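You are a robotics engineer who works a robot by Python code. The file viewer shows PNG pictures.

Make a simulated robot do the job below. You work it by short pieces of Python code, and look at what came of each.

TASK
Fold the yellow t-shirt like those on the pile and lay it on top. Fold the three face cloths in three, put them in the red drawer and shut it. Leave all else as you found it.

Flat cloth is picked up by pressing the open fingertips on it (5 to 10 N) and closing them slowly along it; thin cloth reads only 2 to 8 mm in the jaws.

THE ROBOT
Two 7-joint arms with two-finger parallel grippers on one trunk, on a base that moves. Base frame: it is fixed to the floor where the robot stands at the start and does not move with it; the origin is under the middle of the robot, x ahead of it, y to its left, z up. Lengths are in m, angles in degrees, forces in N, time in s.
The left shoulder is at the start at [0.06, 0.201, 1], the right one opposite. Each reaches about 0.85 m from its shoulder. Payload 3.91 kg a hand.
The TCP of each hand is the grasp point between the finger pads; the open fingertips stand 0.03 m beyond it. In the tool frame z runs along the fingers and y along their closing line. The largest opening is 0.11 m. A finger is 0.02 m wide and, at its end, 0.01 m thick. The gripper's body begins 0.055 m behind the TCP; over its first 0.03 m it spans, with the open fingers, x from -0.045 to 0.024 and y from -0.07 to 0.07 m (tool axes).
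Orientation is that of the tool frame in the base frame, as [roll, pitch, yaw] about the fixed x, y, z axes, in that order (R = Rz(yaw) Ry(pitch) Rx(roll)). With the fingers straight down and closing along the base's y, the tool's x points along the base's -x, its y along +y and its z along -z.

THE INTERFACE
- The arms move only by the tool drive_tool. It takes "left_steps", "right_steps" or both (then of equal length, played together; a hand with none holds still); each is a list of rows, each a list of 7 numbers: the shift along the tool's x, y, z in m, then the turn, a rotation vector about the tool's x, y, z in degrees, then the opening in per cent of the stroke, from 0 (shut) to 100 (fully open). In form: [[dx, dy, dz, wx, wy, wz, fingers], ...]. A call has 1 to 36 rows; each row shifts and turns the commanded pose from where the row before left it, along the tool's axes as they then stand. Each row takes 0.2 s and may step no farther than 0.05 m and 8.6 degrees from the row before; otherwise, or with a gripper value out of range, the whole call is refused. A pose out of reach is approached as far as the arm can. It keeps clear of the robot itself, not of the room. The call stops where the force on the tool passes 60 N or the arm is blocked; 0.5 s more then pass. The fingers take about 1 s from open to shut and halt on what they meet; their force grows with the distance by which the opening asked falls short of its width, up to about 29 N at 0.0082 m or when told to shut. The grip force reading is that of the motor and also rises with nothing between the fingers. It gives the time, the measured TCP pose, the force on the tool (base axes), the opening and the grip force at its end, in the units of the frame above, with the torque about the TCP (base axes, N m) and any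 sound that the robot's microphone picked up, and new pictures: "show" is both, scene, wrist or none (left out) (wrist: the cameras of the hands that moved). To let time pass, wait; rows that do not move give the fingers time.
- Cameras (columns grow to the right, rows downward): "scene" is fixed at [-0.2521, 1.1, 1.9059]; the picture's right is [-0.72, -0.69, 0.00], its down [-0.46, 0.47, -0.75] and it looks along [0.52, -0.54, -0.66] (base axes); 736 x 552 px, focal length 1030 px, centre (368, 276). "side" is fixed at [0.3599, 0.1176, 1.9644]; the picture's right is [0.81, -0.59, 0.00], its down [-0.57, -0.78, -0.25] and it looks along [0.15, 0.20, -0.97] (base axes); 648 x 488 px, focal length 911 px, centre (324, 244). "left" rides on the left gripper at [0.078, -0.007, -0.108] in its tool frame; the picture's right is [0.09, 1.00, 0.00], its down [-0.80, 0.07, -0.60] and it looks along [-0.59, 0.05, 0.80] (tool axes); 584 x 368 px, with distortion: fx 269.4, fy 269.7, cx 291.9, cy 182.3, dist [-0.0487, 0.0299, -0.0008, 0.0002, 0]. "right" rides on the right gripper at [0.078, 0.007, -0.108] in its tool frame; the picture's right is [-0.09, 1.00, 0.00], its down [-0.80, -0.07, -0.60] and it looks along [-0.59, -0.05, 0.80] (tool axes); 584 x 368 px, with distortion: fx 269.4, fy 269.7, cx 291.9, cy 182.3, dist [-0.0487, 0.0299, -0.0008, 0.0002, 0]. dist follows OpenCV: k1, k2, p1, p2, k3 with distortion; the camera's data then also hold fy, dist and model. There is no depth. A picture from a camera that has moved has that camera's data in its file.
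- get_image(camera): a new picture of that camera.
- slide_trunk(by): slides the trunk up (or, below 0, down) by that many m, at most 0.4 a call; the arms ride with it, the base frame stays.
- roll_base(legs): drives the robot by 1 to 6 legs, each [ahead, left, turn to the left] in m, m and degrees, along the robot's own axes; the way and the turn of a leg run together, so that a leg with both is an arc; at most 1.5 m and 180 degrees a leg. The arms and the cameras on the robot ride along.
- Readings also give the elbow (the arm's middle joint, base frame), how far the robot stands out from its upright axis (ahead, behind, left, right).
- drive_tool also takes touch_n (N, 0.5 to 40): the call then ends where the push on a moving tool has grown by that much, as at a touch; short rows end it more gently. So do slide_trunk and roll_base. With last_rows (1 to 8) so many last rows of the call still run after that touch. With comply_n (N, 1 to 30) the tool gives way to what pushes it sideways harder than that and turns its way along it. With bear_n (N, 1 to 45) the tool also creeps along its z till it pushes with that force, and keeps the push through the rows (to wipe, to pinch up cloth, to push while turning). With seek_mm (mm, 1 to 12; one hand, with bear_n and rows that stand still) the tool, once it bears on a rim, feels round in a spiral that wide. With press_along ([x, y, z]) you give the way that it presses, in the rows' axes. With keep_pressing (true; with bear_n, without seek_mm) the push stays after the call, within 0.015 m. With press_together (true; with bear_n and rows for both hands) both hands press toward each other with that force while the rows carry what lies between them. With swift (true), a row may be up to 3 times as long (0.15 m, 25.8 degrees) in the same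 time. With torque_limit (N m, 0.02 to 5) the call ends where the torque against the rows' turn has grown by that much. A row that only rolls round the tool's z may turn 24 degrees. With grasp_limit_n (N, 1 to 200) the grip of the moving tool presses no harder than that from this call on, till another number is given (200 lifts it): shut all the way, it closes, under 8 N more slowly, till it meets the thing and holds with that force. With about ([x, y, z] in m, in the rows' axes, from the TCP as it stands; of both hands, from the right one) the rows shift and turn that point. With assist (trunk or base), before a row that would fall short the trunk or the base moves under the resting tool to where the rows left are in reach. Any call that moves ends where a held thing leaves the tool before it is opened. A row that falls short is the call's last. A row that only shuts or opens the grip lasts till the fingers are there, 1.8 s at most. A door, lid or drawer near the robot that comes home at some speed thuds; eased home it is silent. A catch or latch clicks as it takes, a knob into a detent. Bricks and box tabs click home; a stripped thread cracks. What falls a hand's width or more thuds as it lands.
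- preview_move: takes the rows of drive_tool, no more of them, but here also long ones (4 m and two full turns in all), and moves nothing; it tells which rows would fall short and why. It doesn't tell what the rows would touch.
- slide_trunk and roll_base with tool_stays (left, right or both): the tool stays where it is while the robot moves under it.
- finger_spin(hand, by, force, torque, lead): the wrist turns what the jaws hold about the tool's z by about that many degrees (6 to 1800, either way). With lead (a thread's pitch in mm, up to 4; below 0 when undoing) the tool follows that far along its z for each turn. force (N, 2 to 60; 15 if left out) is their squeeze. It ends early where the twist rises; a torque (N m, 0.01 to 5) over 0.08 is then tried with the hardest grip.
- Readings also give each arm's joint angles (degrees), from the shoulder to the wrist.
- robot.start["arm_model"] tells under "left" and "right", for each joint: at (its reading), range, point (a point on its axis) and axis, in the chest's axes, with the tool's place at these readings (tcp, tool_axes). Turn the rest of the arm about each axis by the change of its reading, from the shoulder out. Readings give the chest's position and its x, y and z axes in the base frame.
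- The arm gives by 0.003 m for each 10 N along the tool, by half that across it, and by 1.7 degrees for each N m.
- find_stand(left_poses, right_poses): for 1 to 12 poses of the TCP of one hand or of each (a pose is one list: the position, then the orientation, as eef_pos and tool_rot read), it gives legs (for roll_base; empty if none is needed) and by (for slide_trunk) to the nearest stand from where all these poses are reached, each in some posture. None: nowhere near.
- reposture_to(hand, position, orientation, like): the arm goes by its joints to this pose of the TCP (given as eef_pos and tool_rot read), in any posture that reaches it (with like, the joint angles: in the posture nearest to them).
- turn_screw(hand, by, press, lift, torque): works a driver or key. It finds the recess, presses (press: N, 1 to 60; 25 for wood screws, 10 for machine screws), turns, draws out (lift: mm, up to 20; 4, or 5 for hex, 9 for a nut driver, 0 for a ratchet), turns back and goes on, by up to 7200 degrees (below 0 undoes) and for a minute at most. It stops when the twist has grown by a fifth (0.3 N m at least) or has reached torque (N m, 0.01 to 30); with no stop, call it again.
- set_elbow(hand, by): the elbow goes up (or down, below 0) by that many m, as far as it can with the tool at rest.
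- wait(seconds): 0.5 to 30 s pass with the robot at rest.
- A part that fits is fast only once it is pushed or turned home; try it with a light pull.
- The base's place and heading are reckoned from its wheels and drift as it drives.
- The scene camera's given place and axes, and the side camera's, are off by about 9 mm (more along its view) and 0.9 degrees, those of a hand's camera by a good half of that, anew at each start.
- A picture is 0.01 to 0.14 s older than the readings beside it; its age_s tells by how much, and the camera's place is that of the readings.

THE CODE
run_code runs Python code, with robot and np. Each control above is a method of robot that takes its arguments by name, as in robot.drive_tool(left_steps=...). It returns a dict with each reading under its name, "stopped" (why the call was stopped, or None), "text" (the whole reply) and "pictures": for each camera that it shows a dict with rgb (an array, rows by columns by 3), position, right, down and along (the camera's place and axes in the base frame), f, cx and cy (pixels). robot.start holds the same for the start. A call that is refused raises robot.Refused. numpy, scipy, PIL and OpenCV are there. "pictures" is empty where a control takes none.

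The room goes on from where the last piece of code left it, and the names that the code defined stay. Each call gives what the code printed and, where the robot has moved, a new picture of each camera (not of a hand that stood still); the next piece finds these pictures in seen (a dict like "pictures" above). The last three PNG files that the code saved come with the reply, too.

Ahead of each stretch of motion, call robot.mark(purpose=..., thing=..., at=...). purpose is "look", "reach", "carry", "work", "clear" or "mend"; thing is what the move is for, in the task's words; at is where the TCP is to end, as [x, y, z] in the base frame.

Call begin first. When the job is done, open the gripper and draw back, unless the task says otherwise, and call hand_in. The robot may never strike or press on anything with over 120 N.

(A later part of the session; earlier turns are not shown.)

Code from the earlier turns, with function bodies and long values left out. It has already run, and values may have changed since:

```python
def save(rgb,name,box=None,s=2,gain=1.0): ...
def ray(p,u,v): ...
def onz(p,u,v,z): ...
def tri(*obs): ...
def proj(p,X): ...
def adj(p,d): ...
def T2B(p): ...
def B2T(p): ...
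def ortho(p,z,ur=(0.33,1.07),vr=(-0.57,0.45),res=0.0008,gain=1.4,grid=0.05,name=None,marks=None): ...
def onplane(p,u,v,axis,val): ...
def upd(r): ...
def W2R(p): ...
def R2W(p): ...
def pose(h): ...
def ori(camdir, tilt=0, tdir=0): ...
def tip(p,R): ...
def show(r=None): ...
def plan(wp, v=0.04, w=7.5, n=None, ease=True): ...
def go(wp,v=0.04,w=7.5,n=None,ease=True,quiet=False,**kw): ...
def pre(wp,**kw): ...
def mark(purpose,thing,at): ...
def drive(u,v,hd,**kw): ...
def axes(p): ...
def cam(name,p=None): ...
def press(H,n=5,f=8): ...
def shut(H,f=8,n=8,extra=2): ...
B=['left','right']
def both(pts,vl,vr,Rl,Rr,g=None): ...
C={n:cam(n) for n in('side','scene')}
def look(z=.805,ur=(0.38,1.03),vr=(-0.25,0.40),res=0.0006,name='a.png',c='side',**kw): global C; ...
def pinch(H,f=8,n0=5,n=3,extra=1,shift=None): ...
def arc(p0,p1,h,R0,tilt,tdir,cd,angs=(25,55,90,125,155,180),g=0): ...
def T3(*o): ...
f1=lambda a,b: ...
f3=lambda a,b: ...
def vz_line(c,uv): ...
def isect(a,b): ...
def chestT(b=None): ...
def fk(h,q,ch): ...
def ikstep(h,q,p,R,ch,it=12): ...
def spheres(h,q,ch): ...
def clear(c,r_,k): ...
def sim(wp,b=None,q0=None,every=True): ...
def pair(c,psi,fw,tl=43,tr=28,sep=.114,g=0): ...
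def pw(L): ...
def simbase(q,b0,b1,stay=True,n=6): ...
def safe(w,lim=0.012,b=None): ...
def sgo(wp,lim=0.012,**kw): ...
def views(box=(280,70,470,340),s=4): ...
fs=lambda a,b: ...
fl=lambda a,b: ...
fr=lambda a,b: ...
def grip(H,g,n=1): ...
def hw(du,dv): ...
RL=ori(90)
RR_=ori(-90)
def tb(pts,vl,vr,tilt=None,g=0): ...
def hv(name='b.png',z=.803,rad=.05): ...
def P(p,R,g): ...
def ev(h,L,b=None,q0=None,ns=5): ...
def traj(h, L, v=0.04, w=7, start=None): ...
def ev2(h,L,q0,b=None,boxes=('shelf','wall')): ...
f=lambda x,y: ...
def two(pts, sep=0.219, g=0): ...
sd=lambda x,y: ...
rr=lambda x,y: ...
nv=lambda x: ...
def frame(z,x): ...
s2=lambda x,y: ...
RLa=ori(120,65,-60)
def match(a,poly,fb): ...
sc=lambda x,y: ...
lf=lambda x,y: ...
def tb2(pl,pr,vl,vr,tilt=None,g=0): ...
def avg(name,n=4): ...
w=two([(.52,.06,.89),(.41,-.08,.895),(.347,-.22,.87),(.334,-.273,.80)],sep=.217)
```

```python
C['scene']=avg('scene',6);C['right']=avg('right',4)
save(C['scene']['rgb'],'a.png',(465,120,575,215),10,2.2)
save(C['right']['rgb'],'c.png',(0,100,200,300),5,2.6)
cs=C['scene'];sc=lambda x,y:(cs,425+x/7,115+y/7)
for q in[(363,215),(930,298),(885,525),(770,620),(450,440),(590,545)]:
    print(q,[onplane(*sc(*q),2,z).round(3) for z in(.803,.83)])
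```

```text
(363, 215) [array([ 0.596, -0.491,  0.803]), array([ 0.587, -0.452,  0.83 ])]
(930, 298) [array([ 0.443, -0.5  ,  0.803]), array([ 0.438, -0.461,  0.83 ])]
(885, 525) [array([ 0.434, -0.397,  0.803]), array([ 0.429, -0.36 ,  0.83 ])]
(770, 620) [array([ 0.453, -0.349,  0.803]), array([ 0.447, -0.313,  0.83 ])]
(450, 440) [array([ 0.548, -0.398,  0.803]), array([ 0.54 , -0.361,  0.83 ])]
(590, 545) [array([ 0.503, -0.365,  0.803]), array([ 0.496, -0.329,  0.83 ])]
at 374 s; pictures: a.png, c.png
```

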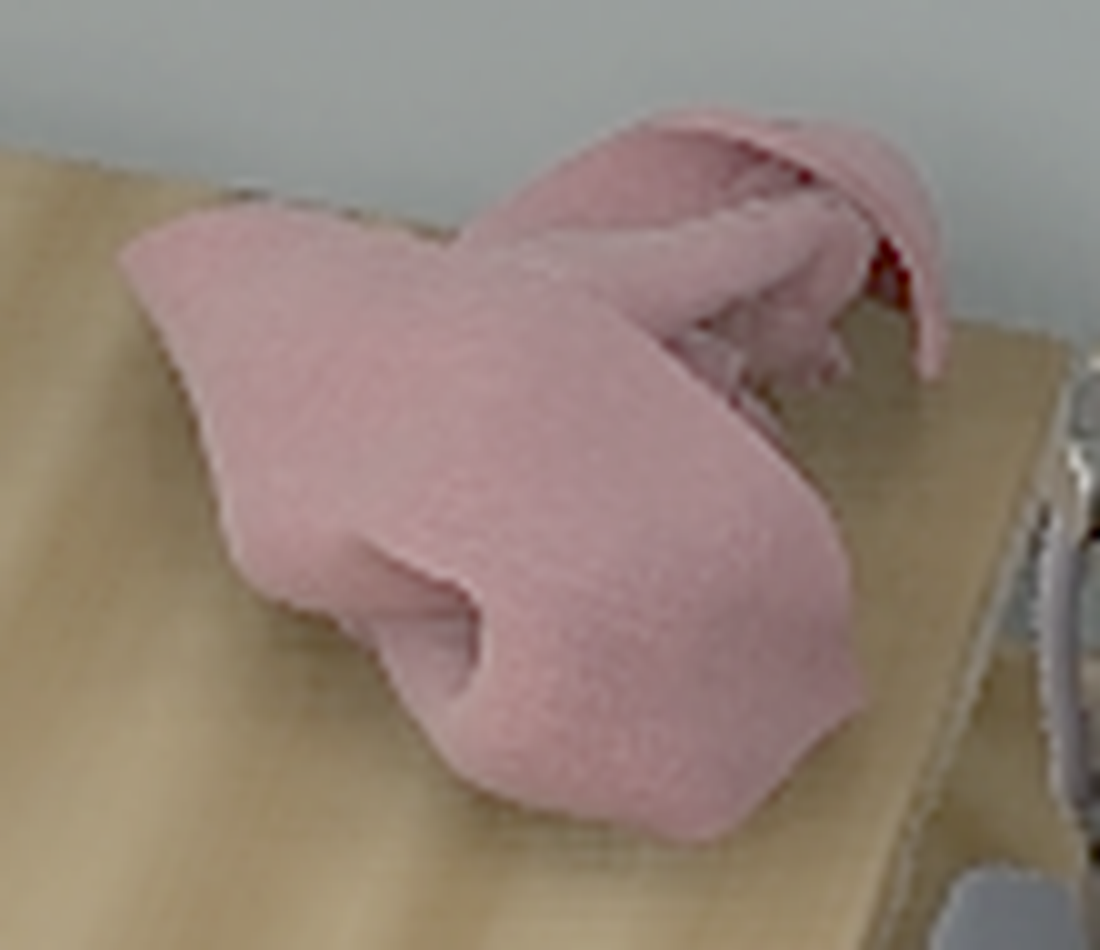

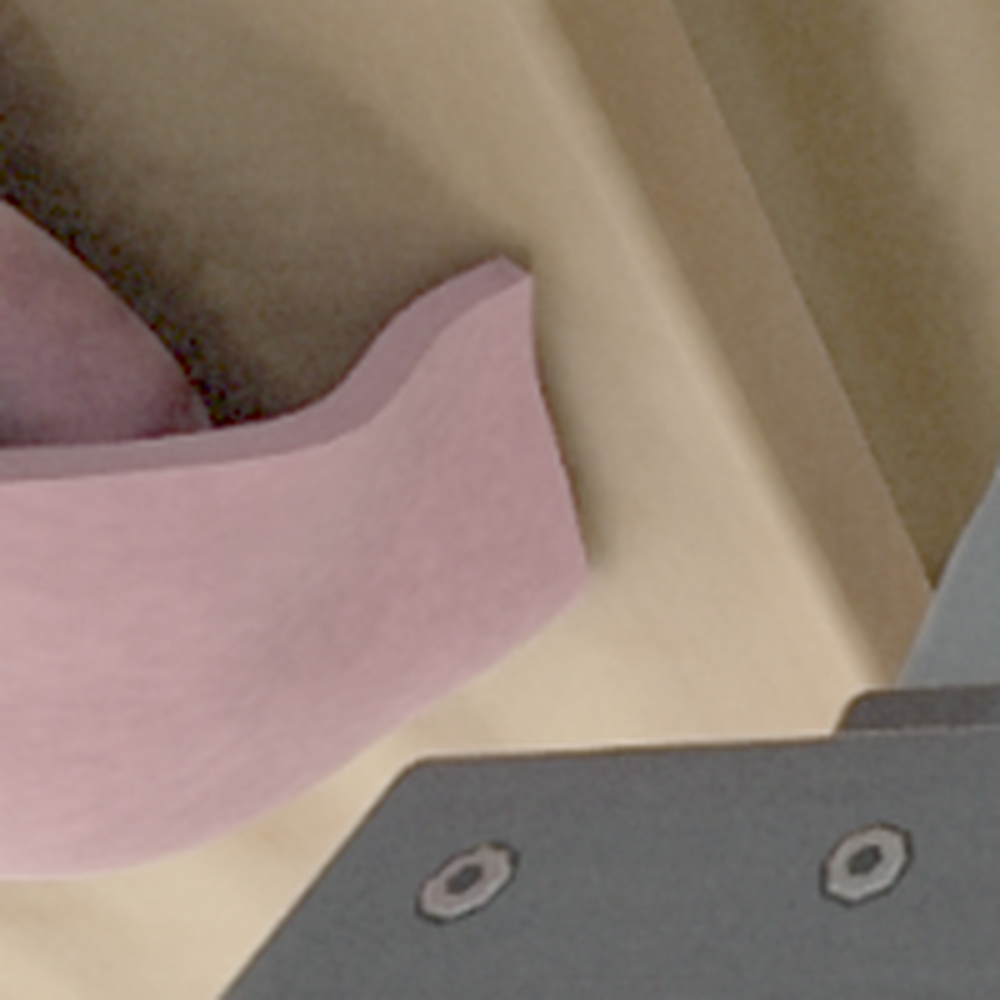

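```python
cr=C['right'];sc=lambda x,y:(cs,465+x/10,120+y/10);rr=lambda x,y:(cr,x/5,100+y/5)
print('corner',T3(sc(863,703),rr(528,277)),onplane(*rr(515,265),2,.802))
print('hemB end',onplane(*rr(587,575),2,.803),onplane(*sc(740,820),2,.803))
for q in[(450,330),(390,410),(320,450),(180,470),(10,483)]:
    print(q,match(rr(*q),[(863,703),(852,640),(850,570),(820,500),(760,440),(700,380),(600,290),(540,265)],sc))
print('lump',[onplane(*rr(205,420),2,z).round(3) for z in(.803,.815)],[onplane(*rr(130,300),2,z).round(3) for z in(.803,.815)])
print('table edge',onplane(*rr(640,250),2,.80),onplane(*rr(800,560),2,.80))
Rp=ori(-80)
sim({'right':[P([.345,-.383,.85],RR_,35),P([.41,-.38,.875],Rp,32),P([.445,-.378,.86],Rp,32),P([.445,-.378,.803],Rp,32)]})
```

```text
corner (array([ 0.4342, -0.392 ,  0.8071]), [0.0014, 0.0014]) [ 0.441  -0.3911  0.802 ]
hemB end [ 0.4548 -0.3442  0.803 ] [ 0.447  -0.3554  0.803 ]
(450, 330) (array([ 0.4368, -0.393 ,  0.8195]), array([852., 634.]))
(390, 410) (array([ 0.4376, -0.3906,  0.8303]), array([851., 592.]))
(320, 450) (array([ 0.4396, -0.3911,  0.8373]), array([844., 555.]))
(180, 470) (array([ 0.445 , -0.3948,  0.8443]), array([823., 506.]))
(10, 483) (array([ 0.4533, -0.3982,  0.8494]), array([783., 463.]))
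lump [array([ 0.49 , -0.374,  0.803]), array([ 0.476, -0.381,  0.815])] [array([ 0.488, -0.391,  0.803]), array([ 0.473, -0.397,  0.815])]
table edge [ 0.427  -0.3906  0.8   ] [ 0.4265 -0.3418  0.8   ]
0 err 0.000 {'wall': (0.03, 'r', 25), 'drawer': (0.046, 'l', 27), 'arms': (0.016, 12, 0)} ('r', [45, 17, -13, 105, -11, 42, -140], [0.21, -0.22, 1.32])
1 err 0.000 {'shelf': (0.02, 'r', 15), 'wall': (0.031, 'r', 25), 'drawer': (0.046, 'l', 27), 'arms': (0.013, 12, 0)} ('r', [39, 20, -10, 97, -13, 50, -141], [0.23, -0.23, 1.31])
2 err 0.000 {'shelf': (0.006, 'r', 14), 'wall': (0.034, 'r', 25), 'drawer': (0.046, 'l', 27), 'arms': (0.009, 12, 0)} ('r', [37, 25, -9, 92, -14, 50, -137], [0.26, -0.23, 1.3])
3 err 0.000 {'shelf': (0.009, 'r', 14), 'wall': (0.036, 'r', 25), 'drawer': (0.046, 'l', 27), 'arms': (0.005, 13, 1)} ('r', [39, 31, -9, 93, -13, 42, -137], [0.28, -0.25, 1.27])
at 374 s; pictures: none, as the robot has not moved
```

```python
for tl,td in((0,0),(12,-105),(16,-90),(20,-105)):
    Rp=ori(-105,tl,td);print(tl,td,'y',Rp.apply([0,1,0]).round(2))
    sim({'right':[P([.345,-.383,.835],RR_,35),P([.405,-.372,.85],Rp,32),P([.425,-.372,.838],Rp,32),P([.455,-.38,.804],Rp,32)],
         'left':[P([.36,-.12,.86],RL,38),P([.44,.02,.92],RL,38),P([.48,.16,.95],RL,38),P([.485,.24,.95],RL,38)]})
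```

```text
0 0 y [-0.97  0.26  0.  ]
0 err 0.000 {'wall': (0.03, 'r', 25), 'drawer': (0.05, 'r', 27), 'arms': (0.022, 12, 0)} ('r', [46, 19, -13, 106, -10, 39, -140], [0.22, -0.23, 1.31]) ('l', [-79, 71, -25, 72, 18, 60, -36], [0.2, 0.1, 1.25])
1 err 0.000 {'shelf': (0.034, 'r', 15), 'wall': (0.031, 'r', 25)} ('r', [36, 22, -15, 100, -11, 44, -117], [0.24, -0.22, 1.31]) ('l', [-70, 53, -31, 89, 13, 59, -51], [0.23, 0.19, 1.32])
2 err 0.000 {'shelf': (0.025, 'r', 14), 'wall': (0.044, 'r', 25)} ('r', [35, 25, -15, 97, -10, 44, -116], [0.26, -0.23, 1.3]) ('l', [-61, 38, -37, 100, 6, 58, -65], [0.24, 0.27, 1.35])
3 err 0.000 {'shelf': (0.019, 'r', 12), 'wall': (0.036, 'r', 25), 'drawer': (0.055, 'r', 27)} ('r', [35, 33, -14, 91, -9, 43, -115], [0.29, -0.24, 1.27]) ('l', [-56, 31, -41, 106, 2, 56, -73], [0.24, 0.32, 1.36])
12 -105 y [-0.97  0.26  0.  ]
0 err 0.000 {'wall': (0.03, 'r', 25), 'drawer': (0.05, 'r', 27), 'arms': (0.022, 12, 0)} ('r', [46, 19, -13, 106, -10, 39, -140], [0.22, -0.23, 1.31]) ('l', [-79, 71, -25, 72, 18, 60, -36], [0.2, 0.1, 1.25])
1 err 0.000 {'shelf': (0.028, 'r', 14), 'wall': (0.035, 'r', 25)} ('r', [22, 22, -24, 106, -27, 37, -98], [0.26, -0.2, 1.32]) ('l', [-70, 53, -31, 89, 13, 59, -51], [0.23, 0.19, 1.32])
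2 err 0.000 {'shelf': (0.02, 'r', 14)} ('r', [22, 25, -23, 103, -27, 37, -97], [0.28, -0.2, 1.31]) ('l', [-61, 38, -37, 100, 6, 58, -65], [0.24, 0.27, 1.35])
3 err 0.000 {'shelf': (0.018, 'r', 13), 'wall': (0.066, 'r', 25), 'drawer': (0.055, 'r', 27)} ('r', [24, 33, -22, 97, -25, 36, -96], [0.31, -0.22, 1.28]) ('l', [-56, 31, -41, 106, 2, 56, -73], [0.24, 0.32, 1.36])
16 -90 y [-0.97  0.25 -0.07]
0 err 0.000 {'wall': (0.03, 'r', 25), 'drawer': (0.05, 'r', 27), 'arms': (0.022, 12, 0)} ('r', [46, 19, -13, 106, -10, 39, -140], [0.22, -0.23, 1.31]) ('l', [-79, 71, -25, 72, 18, 60, -36], [0.2, 0.1, 1.25])
1 err 0.000 {'shelf': (0.041, 'r', 15), 'wall': (0.036, 'r', 25)} ('r', [18, 20, -28, 110, -34, 30, -91], [0.25, -0.19, 1.32]) ('l', [-70, 53, -31, 89, 13, 59, -51], [0.23, 0.19, 1.32])
2 err 0.000 {'shelf': (0.033, 'r', 14)} ('r', [18, 24, -28, 107, -33, 30, -90], [0.27, -0.19, 1.31]) ('l', [-61, 38, -37, 100, 6, 58, -65], [0.24, 0.27, 1.35])
3 err 0.000 {'shelf': (0.029, 'r', 13), 'drawer': (0.054, 'r', 27)} ('r', [20, 33, -26, 101, -31, 28, -89], [0.31, -0.2, 1.28]) ('l', [-56, 31, -41, 106, 2, 56, -73], [0.24, 0.32, 1.36])
20 -105 y [-0.97  0.26  0.  ]
0 err 0.000 {'wall': (0.03, 'r', 25), 'drawer': (0.05, 'r', 27), 'arms': (0.022, 12, 0)} ('r', [46, 19, -13, 106, -10, 39, -140], [0.22, -0.23, 1.31]) ('l', [-79, 71, -25, 72, 18, 60, -36], [0.2, 0.1, 1.25])
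1 err 0.000 {'shelf': (0.037, 'r', 14), 'wall': (0.038, 'r', 25)} ('r', [13, 23, -31, 109, -40, 35, -83], [0.27, -0.18, 1.32]) ('l', [-70, 53, -31, 89, 13, 59, -51], [0.23, 0.19, 1.32])
2 err 0.000 {'shelf': (0.034, 'r', 14)} ('r', [13, 27, -30, 106, -38, 35, -83], [0.29, -0.18, 1.31]) ('l', [-61, 38, -37, 100, 6, 58, -65], [0.24, 0.27, 1.35])
3 err 0.000 {'shelf': (0.033, 'r', 13), 'drawer': (0.054, 'r', 27)} ('r', [16, 35, -28, 100, -36, 33, -82], [0.33, -0.19, 1.28]) ('l', [-56, 31, -41, 106, 2, 56, -73], [0.24, 0.32, 1.36])
at 374 s; pictures: none, as the robot has not moved
```

```python
Rp=ori(-105)
w={'right':[P([.345,-.381,.835],ori(-94),37),P([.39,-.371,.852],Rp,32),P([.412,-.370,.847],Rp,32)],
   'left':[P([.36,-.12,.86],RL,38),P([.44,.02,.92],RL,38),P([.485,.22,.95],RL,38)]}
mark('reach','pink face cloth',[.45,-.378,.84])
sgo(w,v=.035,quiet=True)
C['right']=cam('right');save(C['right']['rgb'],'b.png',(100,20,420,240),3,2.2)
sgo({'right':[P([.425,-.372,.838],Rp,32),P([.441,-.375,.826],Rp,32),P([.45,-.378,.812],Rp,32)]},v=.008)
C['right']=cam('right');save(C['right']['rgb'],'c.png',(100,20,420,240),3,2.2)
C['scene']=cam('scene');save(C['scene']['rgb'],'a.png',(465,120,595,235),8,2.2)
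```

```text
model clearance 0.022
model clearance 0.019
stopped: None | t 380.0
left tcp [0.484  0.2197 0.9796] tip [0.4839 0.2198 0.9496] x [0. 1. 0.] z [-0.  0. -1.] gap 0.0414 F [ 0.4 -0.4  0.2] q [-59.0, 33.5, -41.6, 104.8, 3.4, 56.4, -71.3] elb [0.24 0.3  1.36]
right tcp [ 0.4498 -0.378   0.8419] tip [ 0.4499 -0.378   0.8119] x [-0.26 -0.97  0.  ] z [ 0. -0. -1.] gap 0.0347 F [-0.3  0.   0.3] q [35.6, 31.0, -13.7, 92.1, -9.6, 43.0, -115.1] elb [ 0.28 -0.24  1.28]
base [0.0812 0.1527] 0.3 chest z 1.038 out [0.46, 0.29, 0.3, 0.64]
at 380 s; pictures: scene, right, left, side, b.png, c.png, a.png
```

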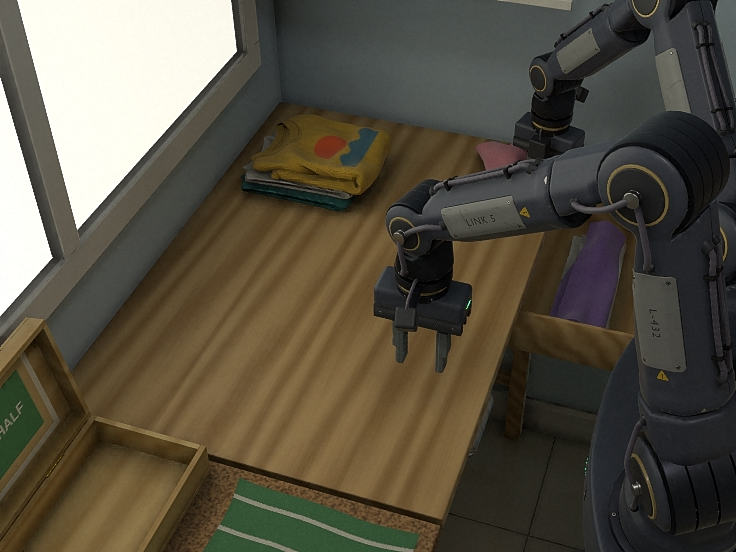

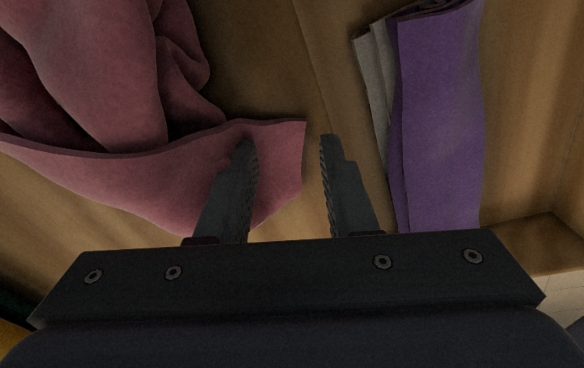

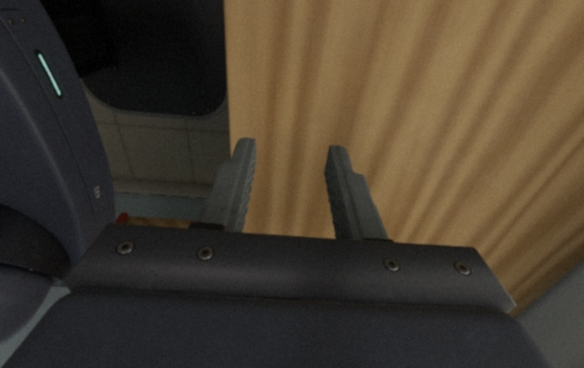

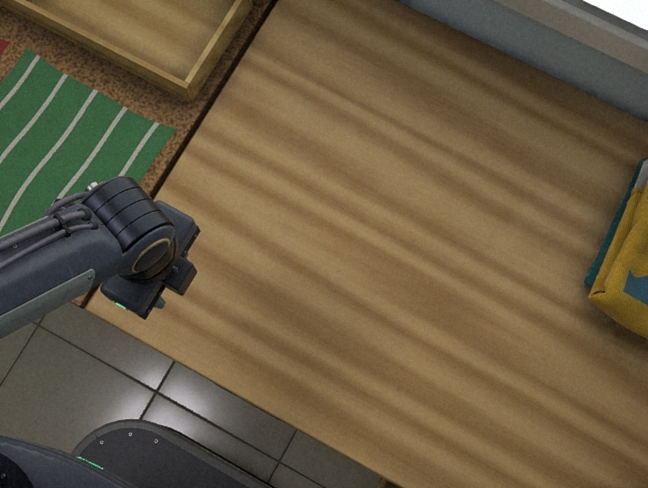

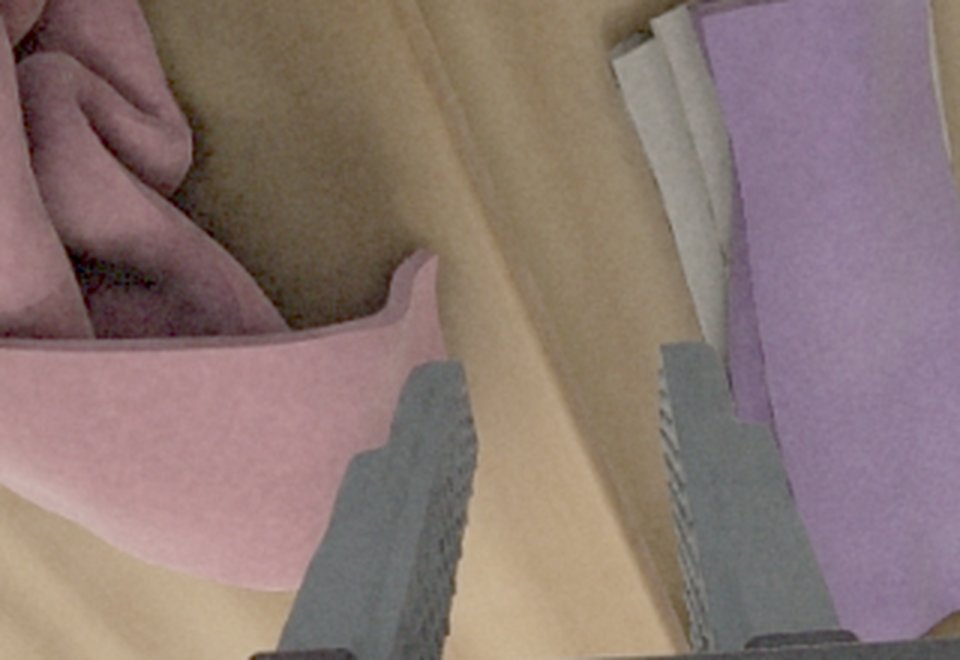

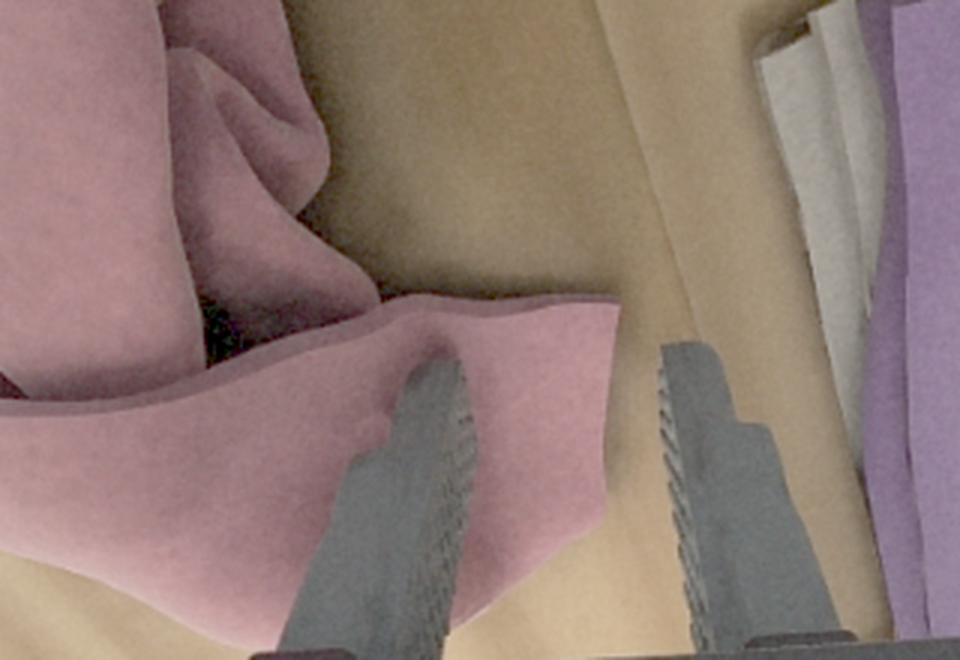

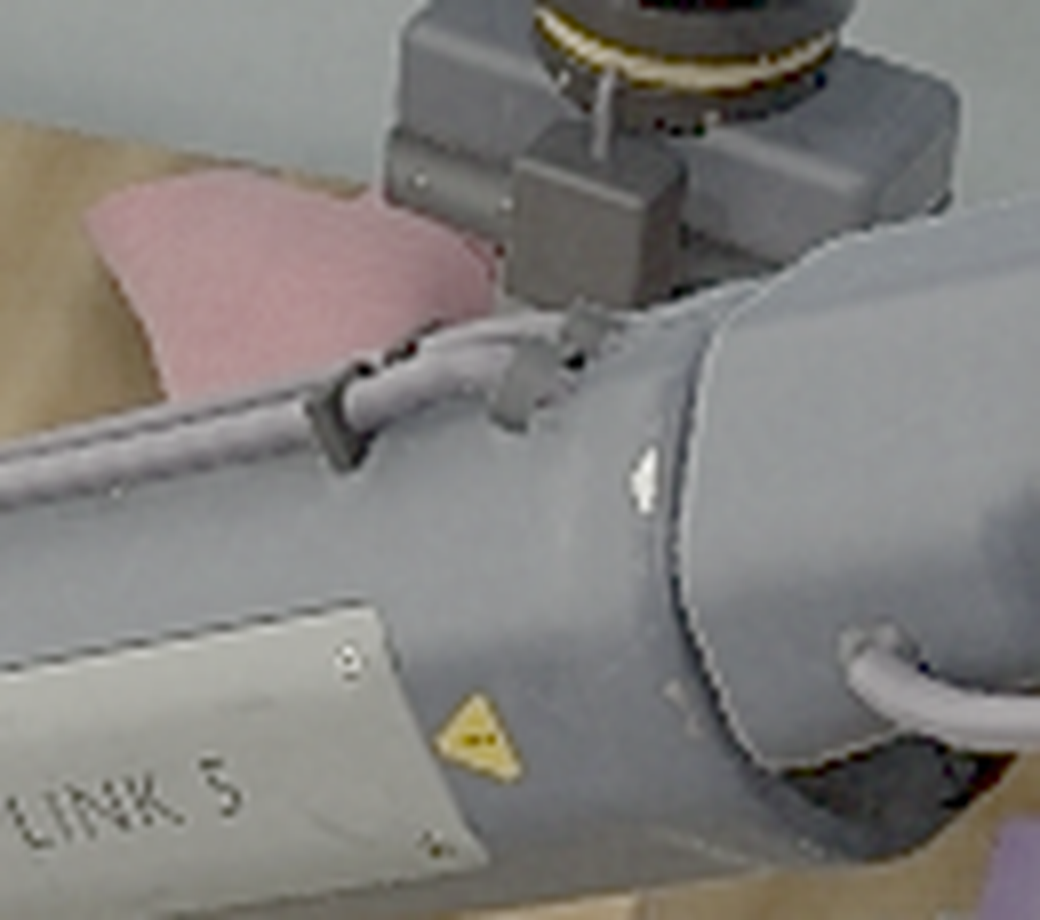

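```python
cr=C['right'];print([onplane(cr,100+x/3,20+y/3,2,.806).round(3) for x,y in[(300,215),(370,275),(385,297),(618,300),(603,520)]])
go({'right':[P([.4465,-.377,.8075],Rp,32)]},v=.008,quiet=True)
pinch(['right'],7,4,3,shift={'right':[.005,-.0013,0]})
C['right']=cam('right');save(C['right']['rgb'],'c.png',(150,40,400,240),4,2.4)
```

```text
[array([ 0.483, -0.424,  0.806]), array([ 0.477, -0.409,  0.806]), array([ 0.477, -0.405,  0.806]), array([ 0.436, -0.389,  0.806]), array([ 0.455, -0.34 ,  0.806])]
stopped: None | t 382.8
left tcp [0.4835 0.2207 0.9794] tip [0.4835 0.2208 0.9494] x [-0.  1.  0.] z [ 0.  0. -1.] gap 0.0414 F [ 0.5 -0.1 -0.2] q [-58.9, 33.6, -41.6, 104.8, 3.4, 56.4, -71.3] elb [0.24 0.3  1.36]
right tcp [ 0.4506 -0.3784  0.8334] tip [ 0.4503 -0.3784  0.8034] x [-0.26 -0.97  0.  ] z [-0.01 -0.   -1.  ] gap 0.0029 F [-1.8  0.1  7.1] q [35.8, 32.6, -13.7, 91.4, -9.9, 42.7, -114.8] elb [ 0.29 -0.24  1.27]
base [0.0812 0.1527] 0.3 chest z 1.0381 out [0.46, 0.29, 0.3, 0.64]
grip 0.0 29.2
at 383 s; pictures: scene, right, side, c.png
```

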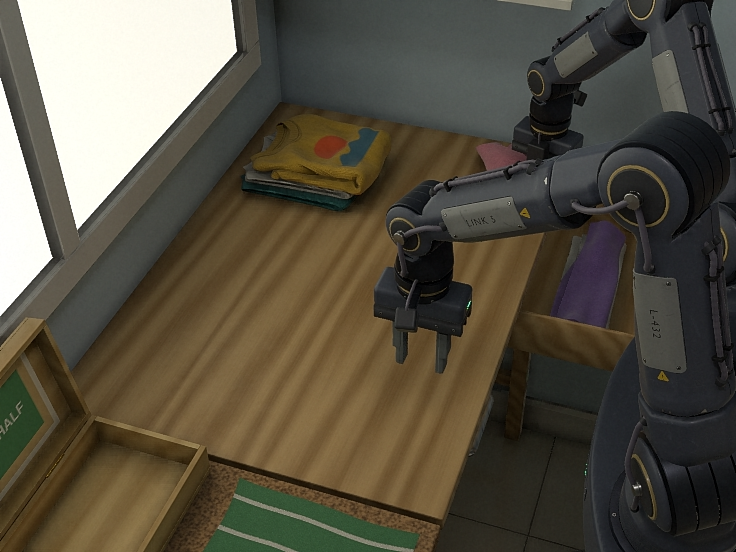

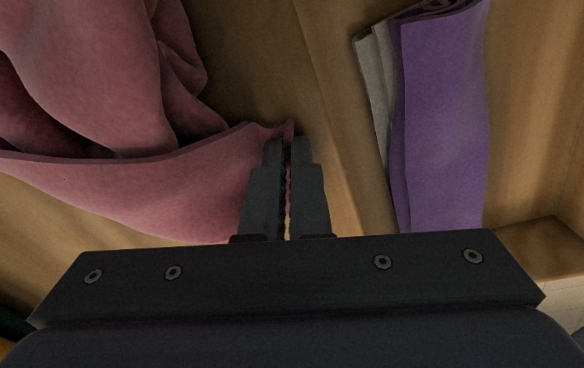

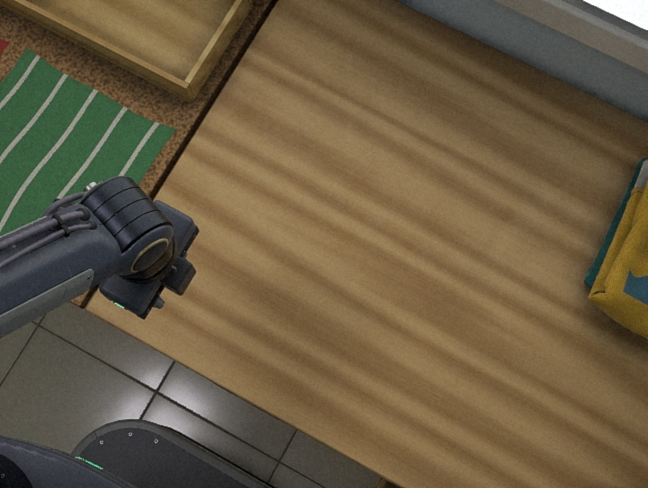

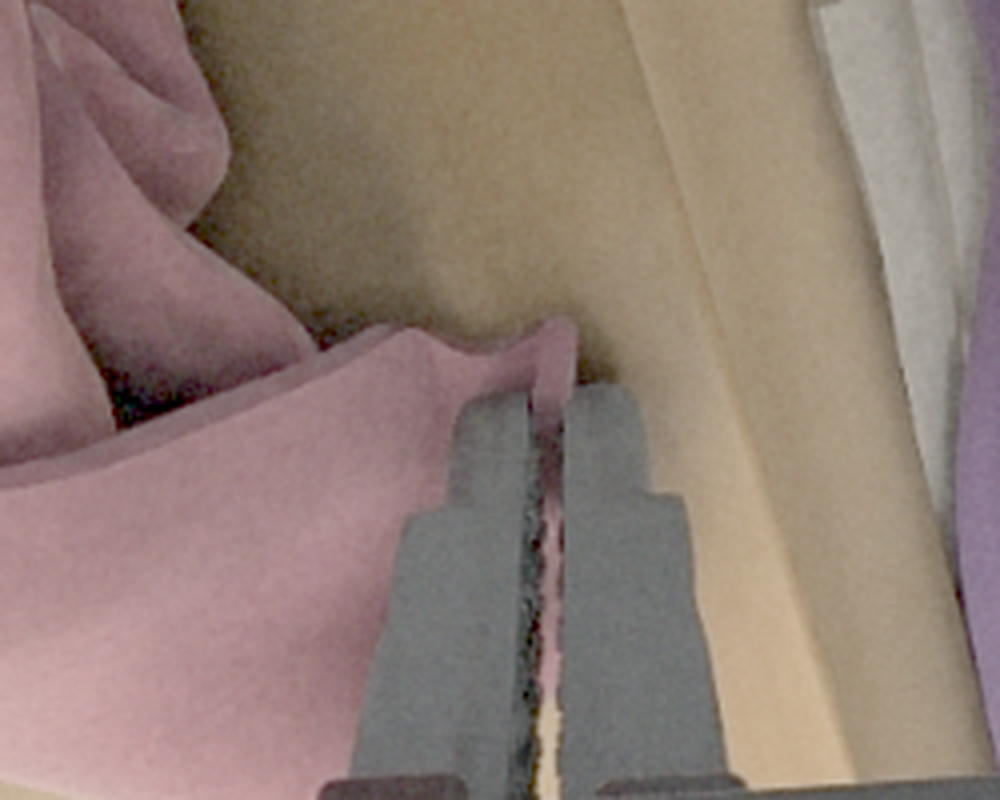

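```python
w={'right':[P([.452,-.362,.83],Rp,0),P([.47,-.25,.865],Rp,0),P([.53,-.10,.98],Rp,0),P([.585,.035,1.12],ori(-100),0),P([.60,.09,1.17],ori(-100),0)],
   'left':[P([.485,.225,.95],RL,38),P([.49,.24,.955],ori(94,6,-60),38),P([.505,.265,.965],ori(103,26,-60),38),P([.525,.28,.987],ori(114,52,-60),38),P([.535,.28,1.0],RLa,38)]}
sim(w)
mark('carry','pink face cloth',[.60,.09,1.20])
sgo(w,v=.03,w=6,lim=.015)
views((250,40,520,380),3)
```

```text
0 err 0.000 {'shelf': (0.012, 'r', 13), 'wall': (0.039, 'r', 25), 'drawer': (0.055, 'r', 27)} ('r', [33, 28, -14, 94, -11, 45, -112], [0.28, -0.23, 1.29]) ('l', [-58, 33, -42, 105, 3, 56, -72], [0.24, 0.3, 1.36])
1 err 0.000 {'shelf': (0.009, 'r', 14), 'wall': (0.068, 'r', 25)} ('r', [15, 21, -15, 106, -17, 45, -92], [0.26, -0.18, 1.32]) ('l', [-56, 28, -43, 108, 5, 52, -73], [0.23, 0.33, 1.36])
2 err 0.000 {'shelf': (0.052, 'r', 15)} ('r', [-8, 19, -9, 97, -19, 66, -67], [0.25, -0.14, 1.34]) ('l', [-43, 17, -39, 116, 20, 39, -88], [0.21, 0.4, 1.37])
3 err 0.000 {} ('r', [-24, 30, -2, 64, -18, 93, -58], [0.3, -0.08, 1.34]) ('l', [-18, 14, -30, 121, 60, 43, -126], [0.22, 0.45, 1.36])
4 err 0.000 {} ('r', [-29, 39, -1, 44, -18, 106, -55], [0.33, -0.04, 1.32]) ('l', [-9, 18, -29, 122, 76, 55, -138], [0.24, 0.45, 1.35])
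0 err 0.000 {'shelf': (0.012, 'r', 13), 'wall': (0.039, 'r', 25), 'drawer': (0.055, 'r', 27)} ('r', [33, 28, -14, 94, -11, 45, -112], [0.28, -0.23, 1.29]) ('l', [-58, 33, -42, 105, 3, 56, -72], [0.24, 0.3, 1.36])
1 err 0.000 {'shelf': (0.009, 'r', 14), 'wall': (0.068, 'r', 25)} ('r', [15, 21, -15, 106, -17, 45, -92], [0.26, -0.18, 1.32]) ('l', [-56, 28, -43, 108, 5, 52, -73], [0.23, 0.33, 1.36])
2 err 0.000 {'shelf': (0.052, 'r', 15)} ('r', [-8, 19, -9, 97, -19, 66, -67], [0.25, -0.14, 1.34]) ('l', [-43, 17, -39, 116, 20, 39, -88], [0.21, 0.4, 1.37])
3 err 0.000 {} ('r', [-24, 30, -2, 64, -18, 93, -58], [0.3, -0.08, 1.34]) ('l', [-18, 14, -30, 121, 60, 43, -126], [0.22, 0.45, 1.36])
4 err 0.000 {} ('r', [-29, 39, -1, 44, -18, 106, -55], [0.33, -0.04, 1.32]) ('l', [-9, 18, -29, 122, 76, 55, -138], [0.24, 0.45, 1.35])

every row is in reach
Traceback (most recent call last):
  File "code131", line 5, in <module>
    sgo(w,v=.03,w=6,lim=.015)
    ~~~^^^^^^^^^^^^^^^^^^^^^^
  File "code41", line 5, in sgo
    print(t);raise RuntimeError('not run')
             ^^^^^^^^^^^^^^^^^^^^^^^^^^^^^
RuntimeError: not run
at 383 s; pictures: scene, side
```

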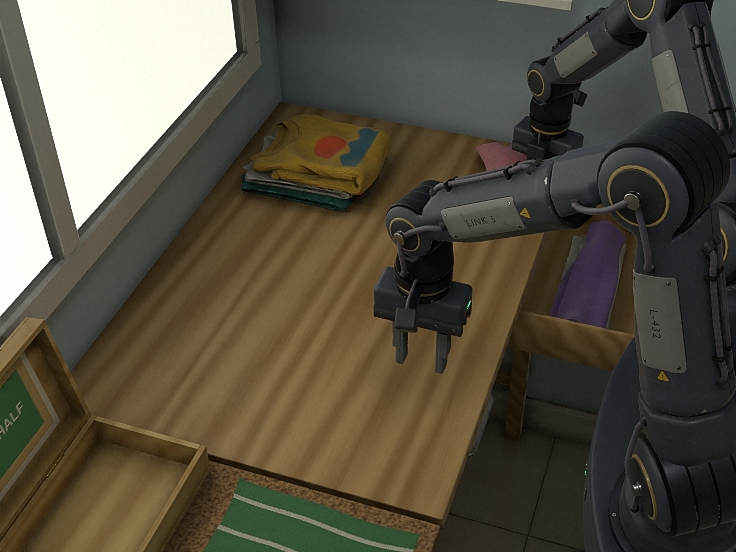

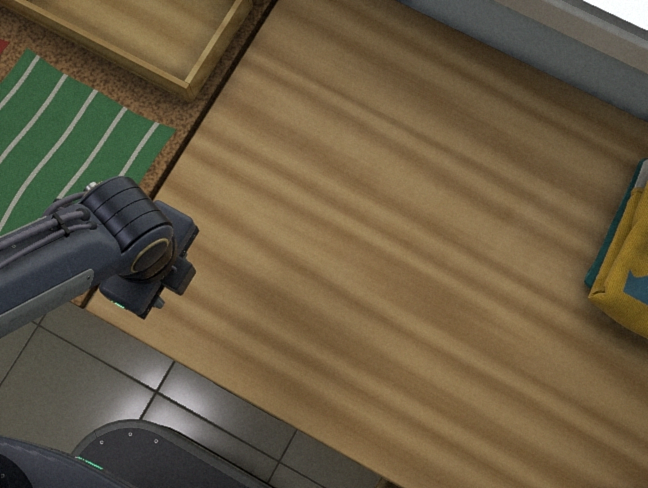

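```python
w['right'][:3]=[P([.446,-.355,.816],Rp,0),P([.462,-.225,.845],Rp,0),P([.53,-.085,.975],Rp,0)]
mark('carry','pink face cloth',[.60,.09,1.20])
sgo(w,v=.03,w=6,lim=.015)
views((250,40,520,380),3)
```

```text
model clearance 0.019
stopped: None | t 388.6
left tcp [0.5204 0.3036 1.0121] tip [0.5341 0.28   0.9994] x [-0.21  0.37 -0.91] z [ 0.45 -0.78 -0.42] gap 0.0414 F [ 0.3 -0.8 -1. ] q [-8.3, 16.9, -26.8, 123.0, 76.2, 53.8, -138.3] elb [0.24 0.46 1.35]
right tcp [0.6006 0.0909 1.1968] tip [0.6007 0.0908 1.1668] x [-0.18 -0.98  0.  ] z [ 0. -0. -1.] gap 0.0028 F [-0.1 -0.3 -0.2] q [-30.3, 38.6, -3.7, 45.6, -16.2, 104.6, -55.1] elb [ 0.32 -0.04  1.32]
base [0.0812 0.1527] 0.3 chest z 1.0386 out [0.58, 0.29, 0.36, 0.3]
at 390 s; pictures: scene, right, left, side, a.png, b.png, c.png
```

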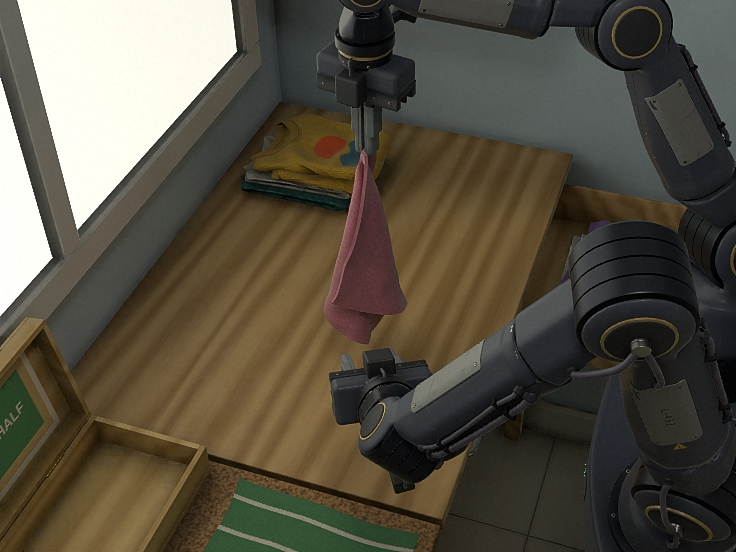

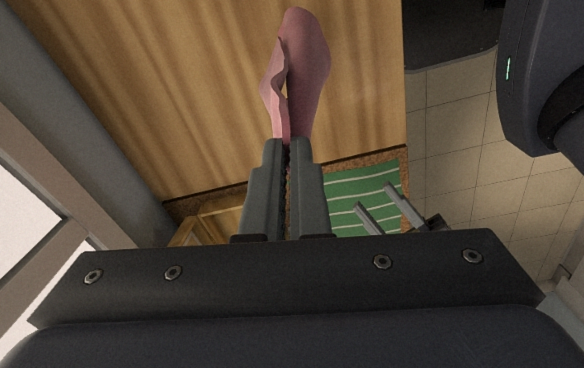

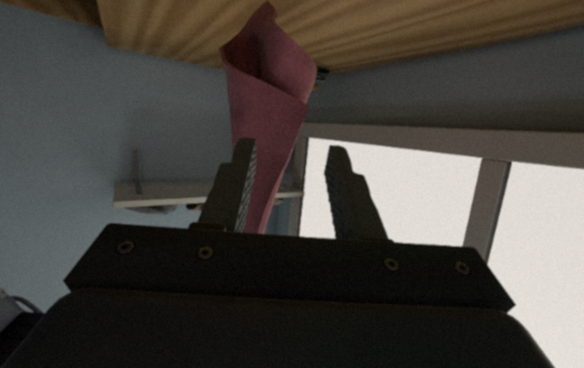

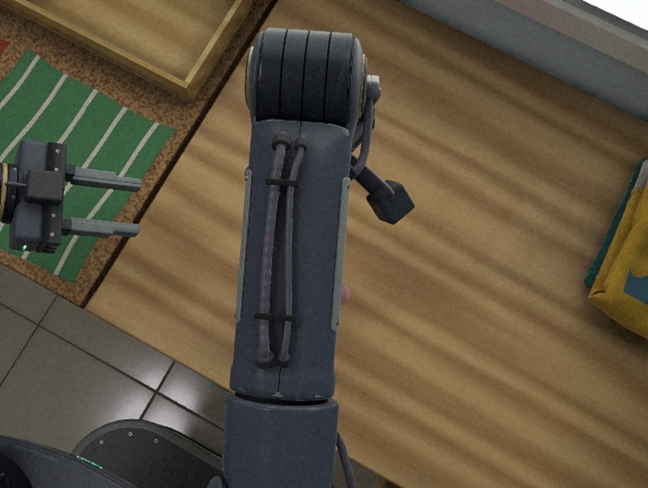

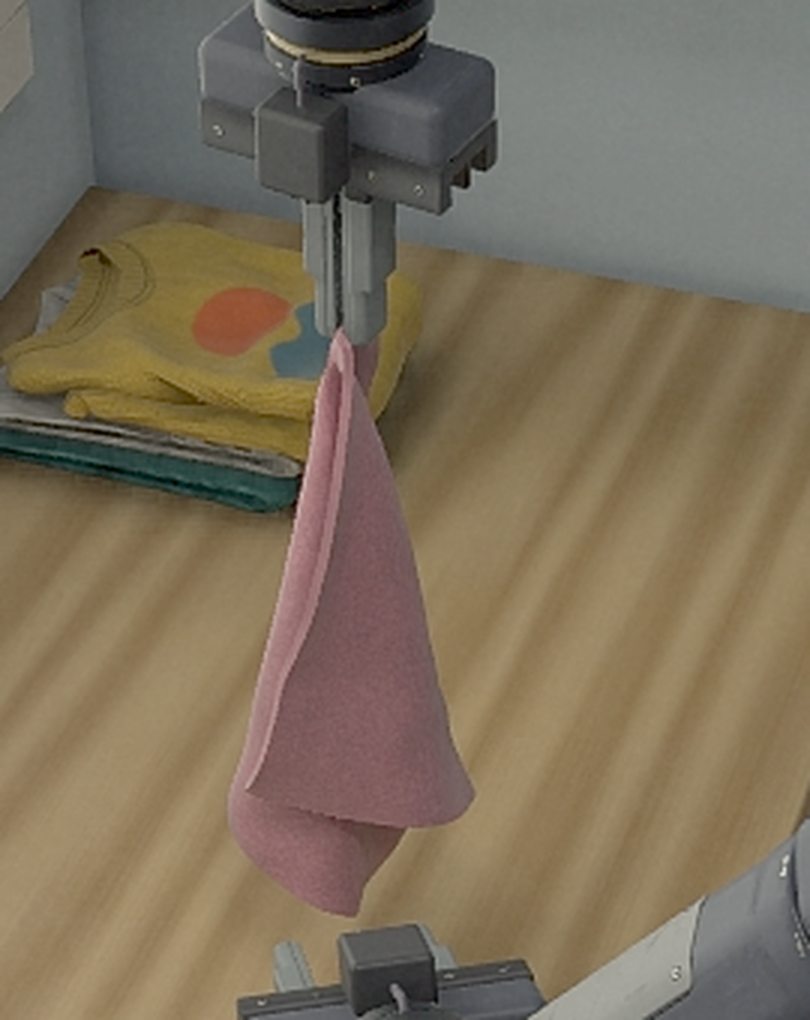

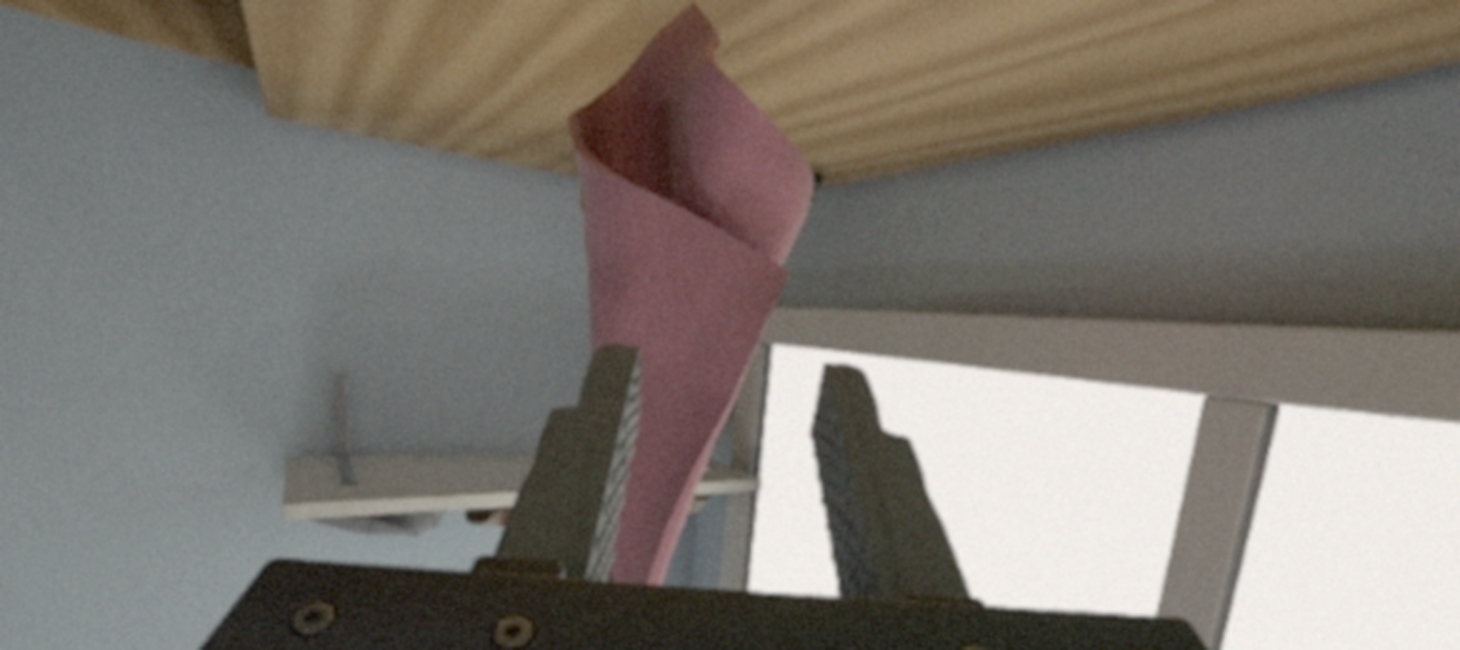

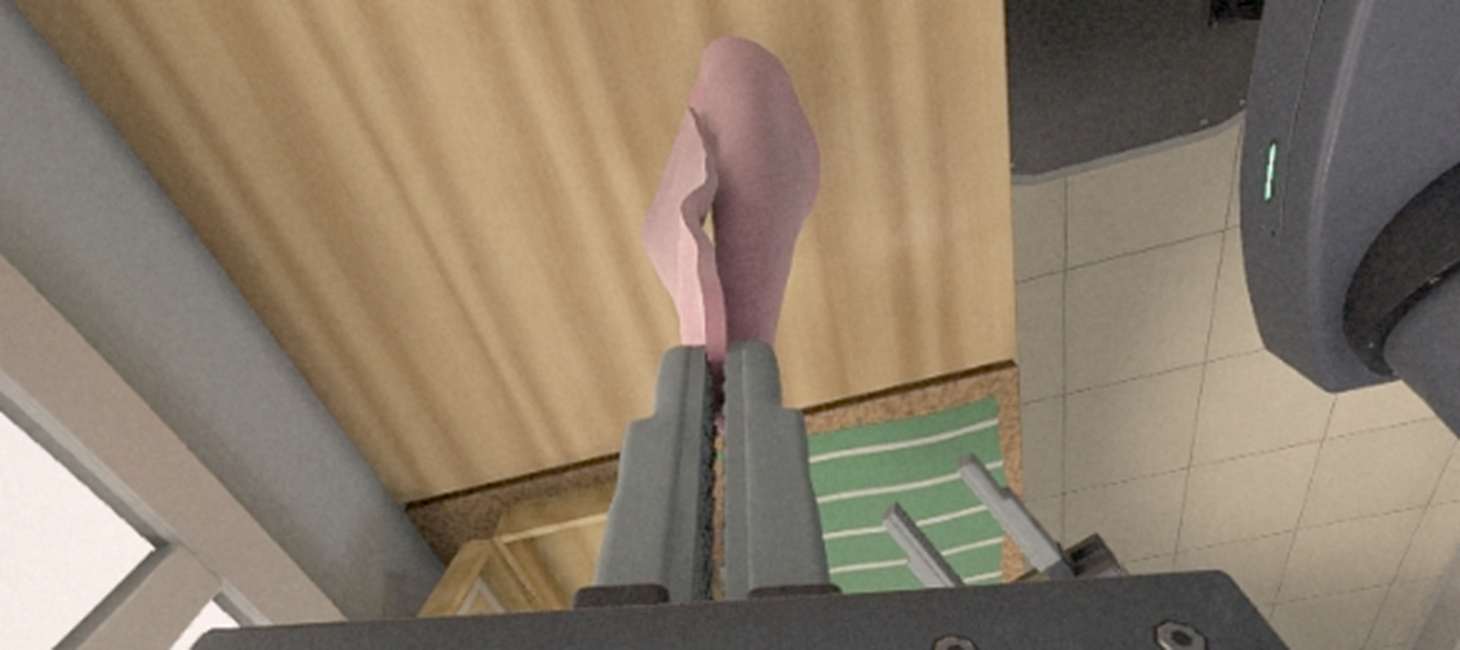

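```python
for c in('scene','left'):C[c]=cam(c)
cs,cl=C['scene'],C['left']
save(cs['rgb'],'a.png',(310,230,430,350),8,2);save(cl['rgb'],'b.png',(210,20,330,160),8,2.2)
```

```text
at 392 s; pictures: a.png, b.png
```

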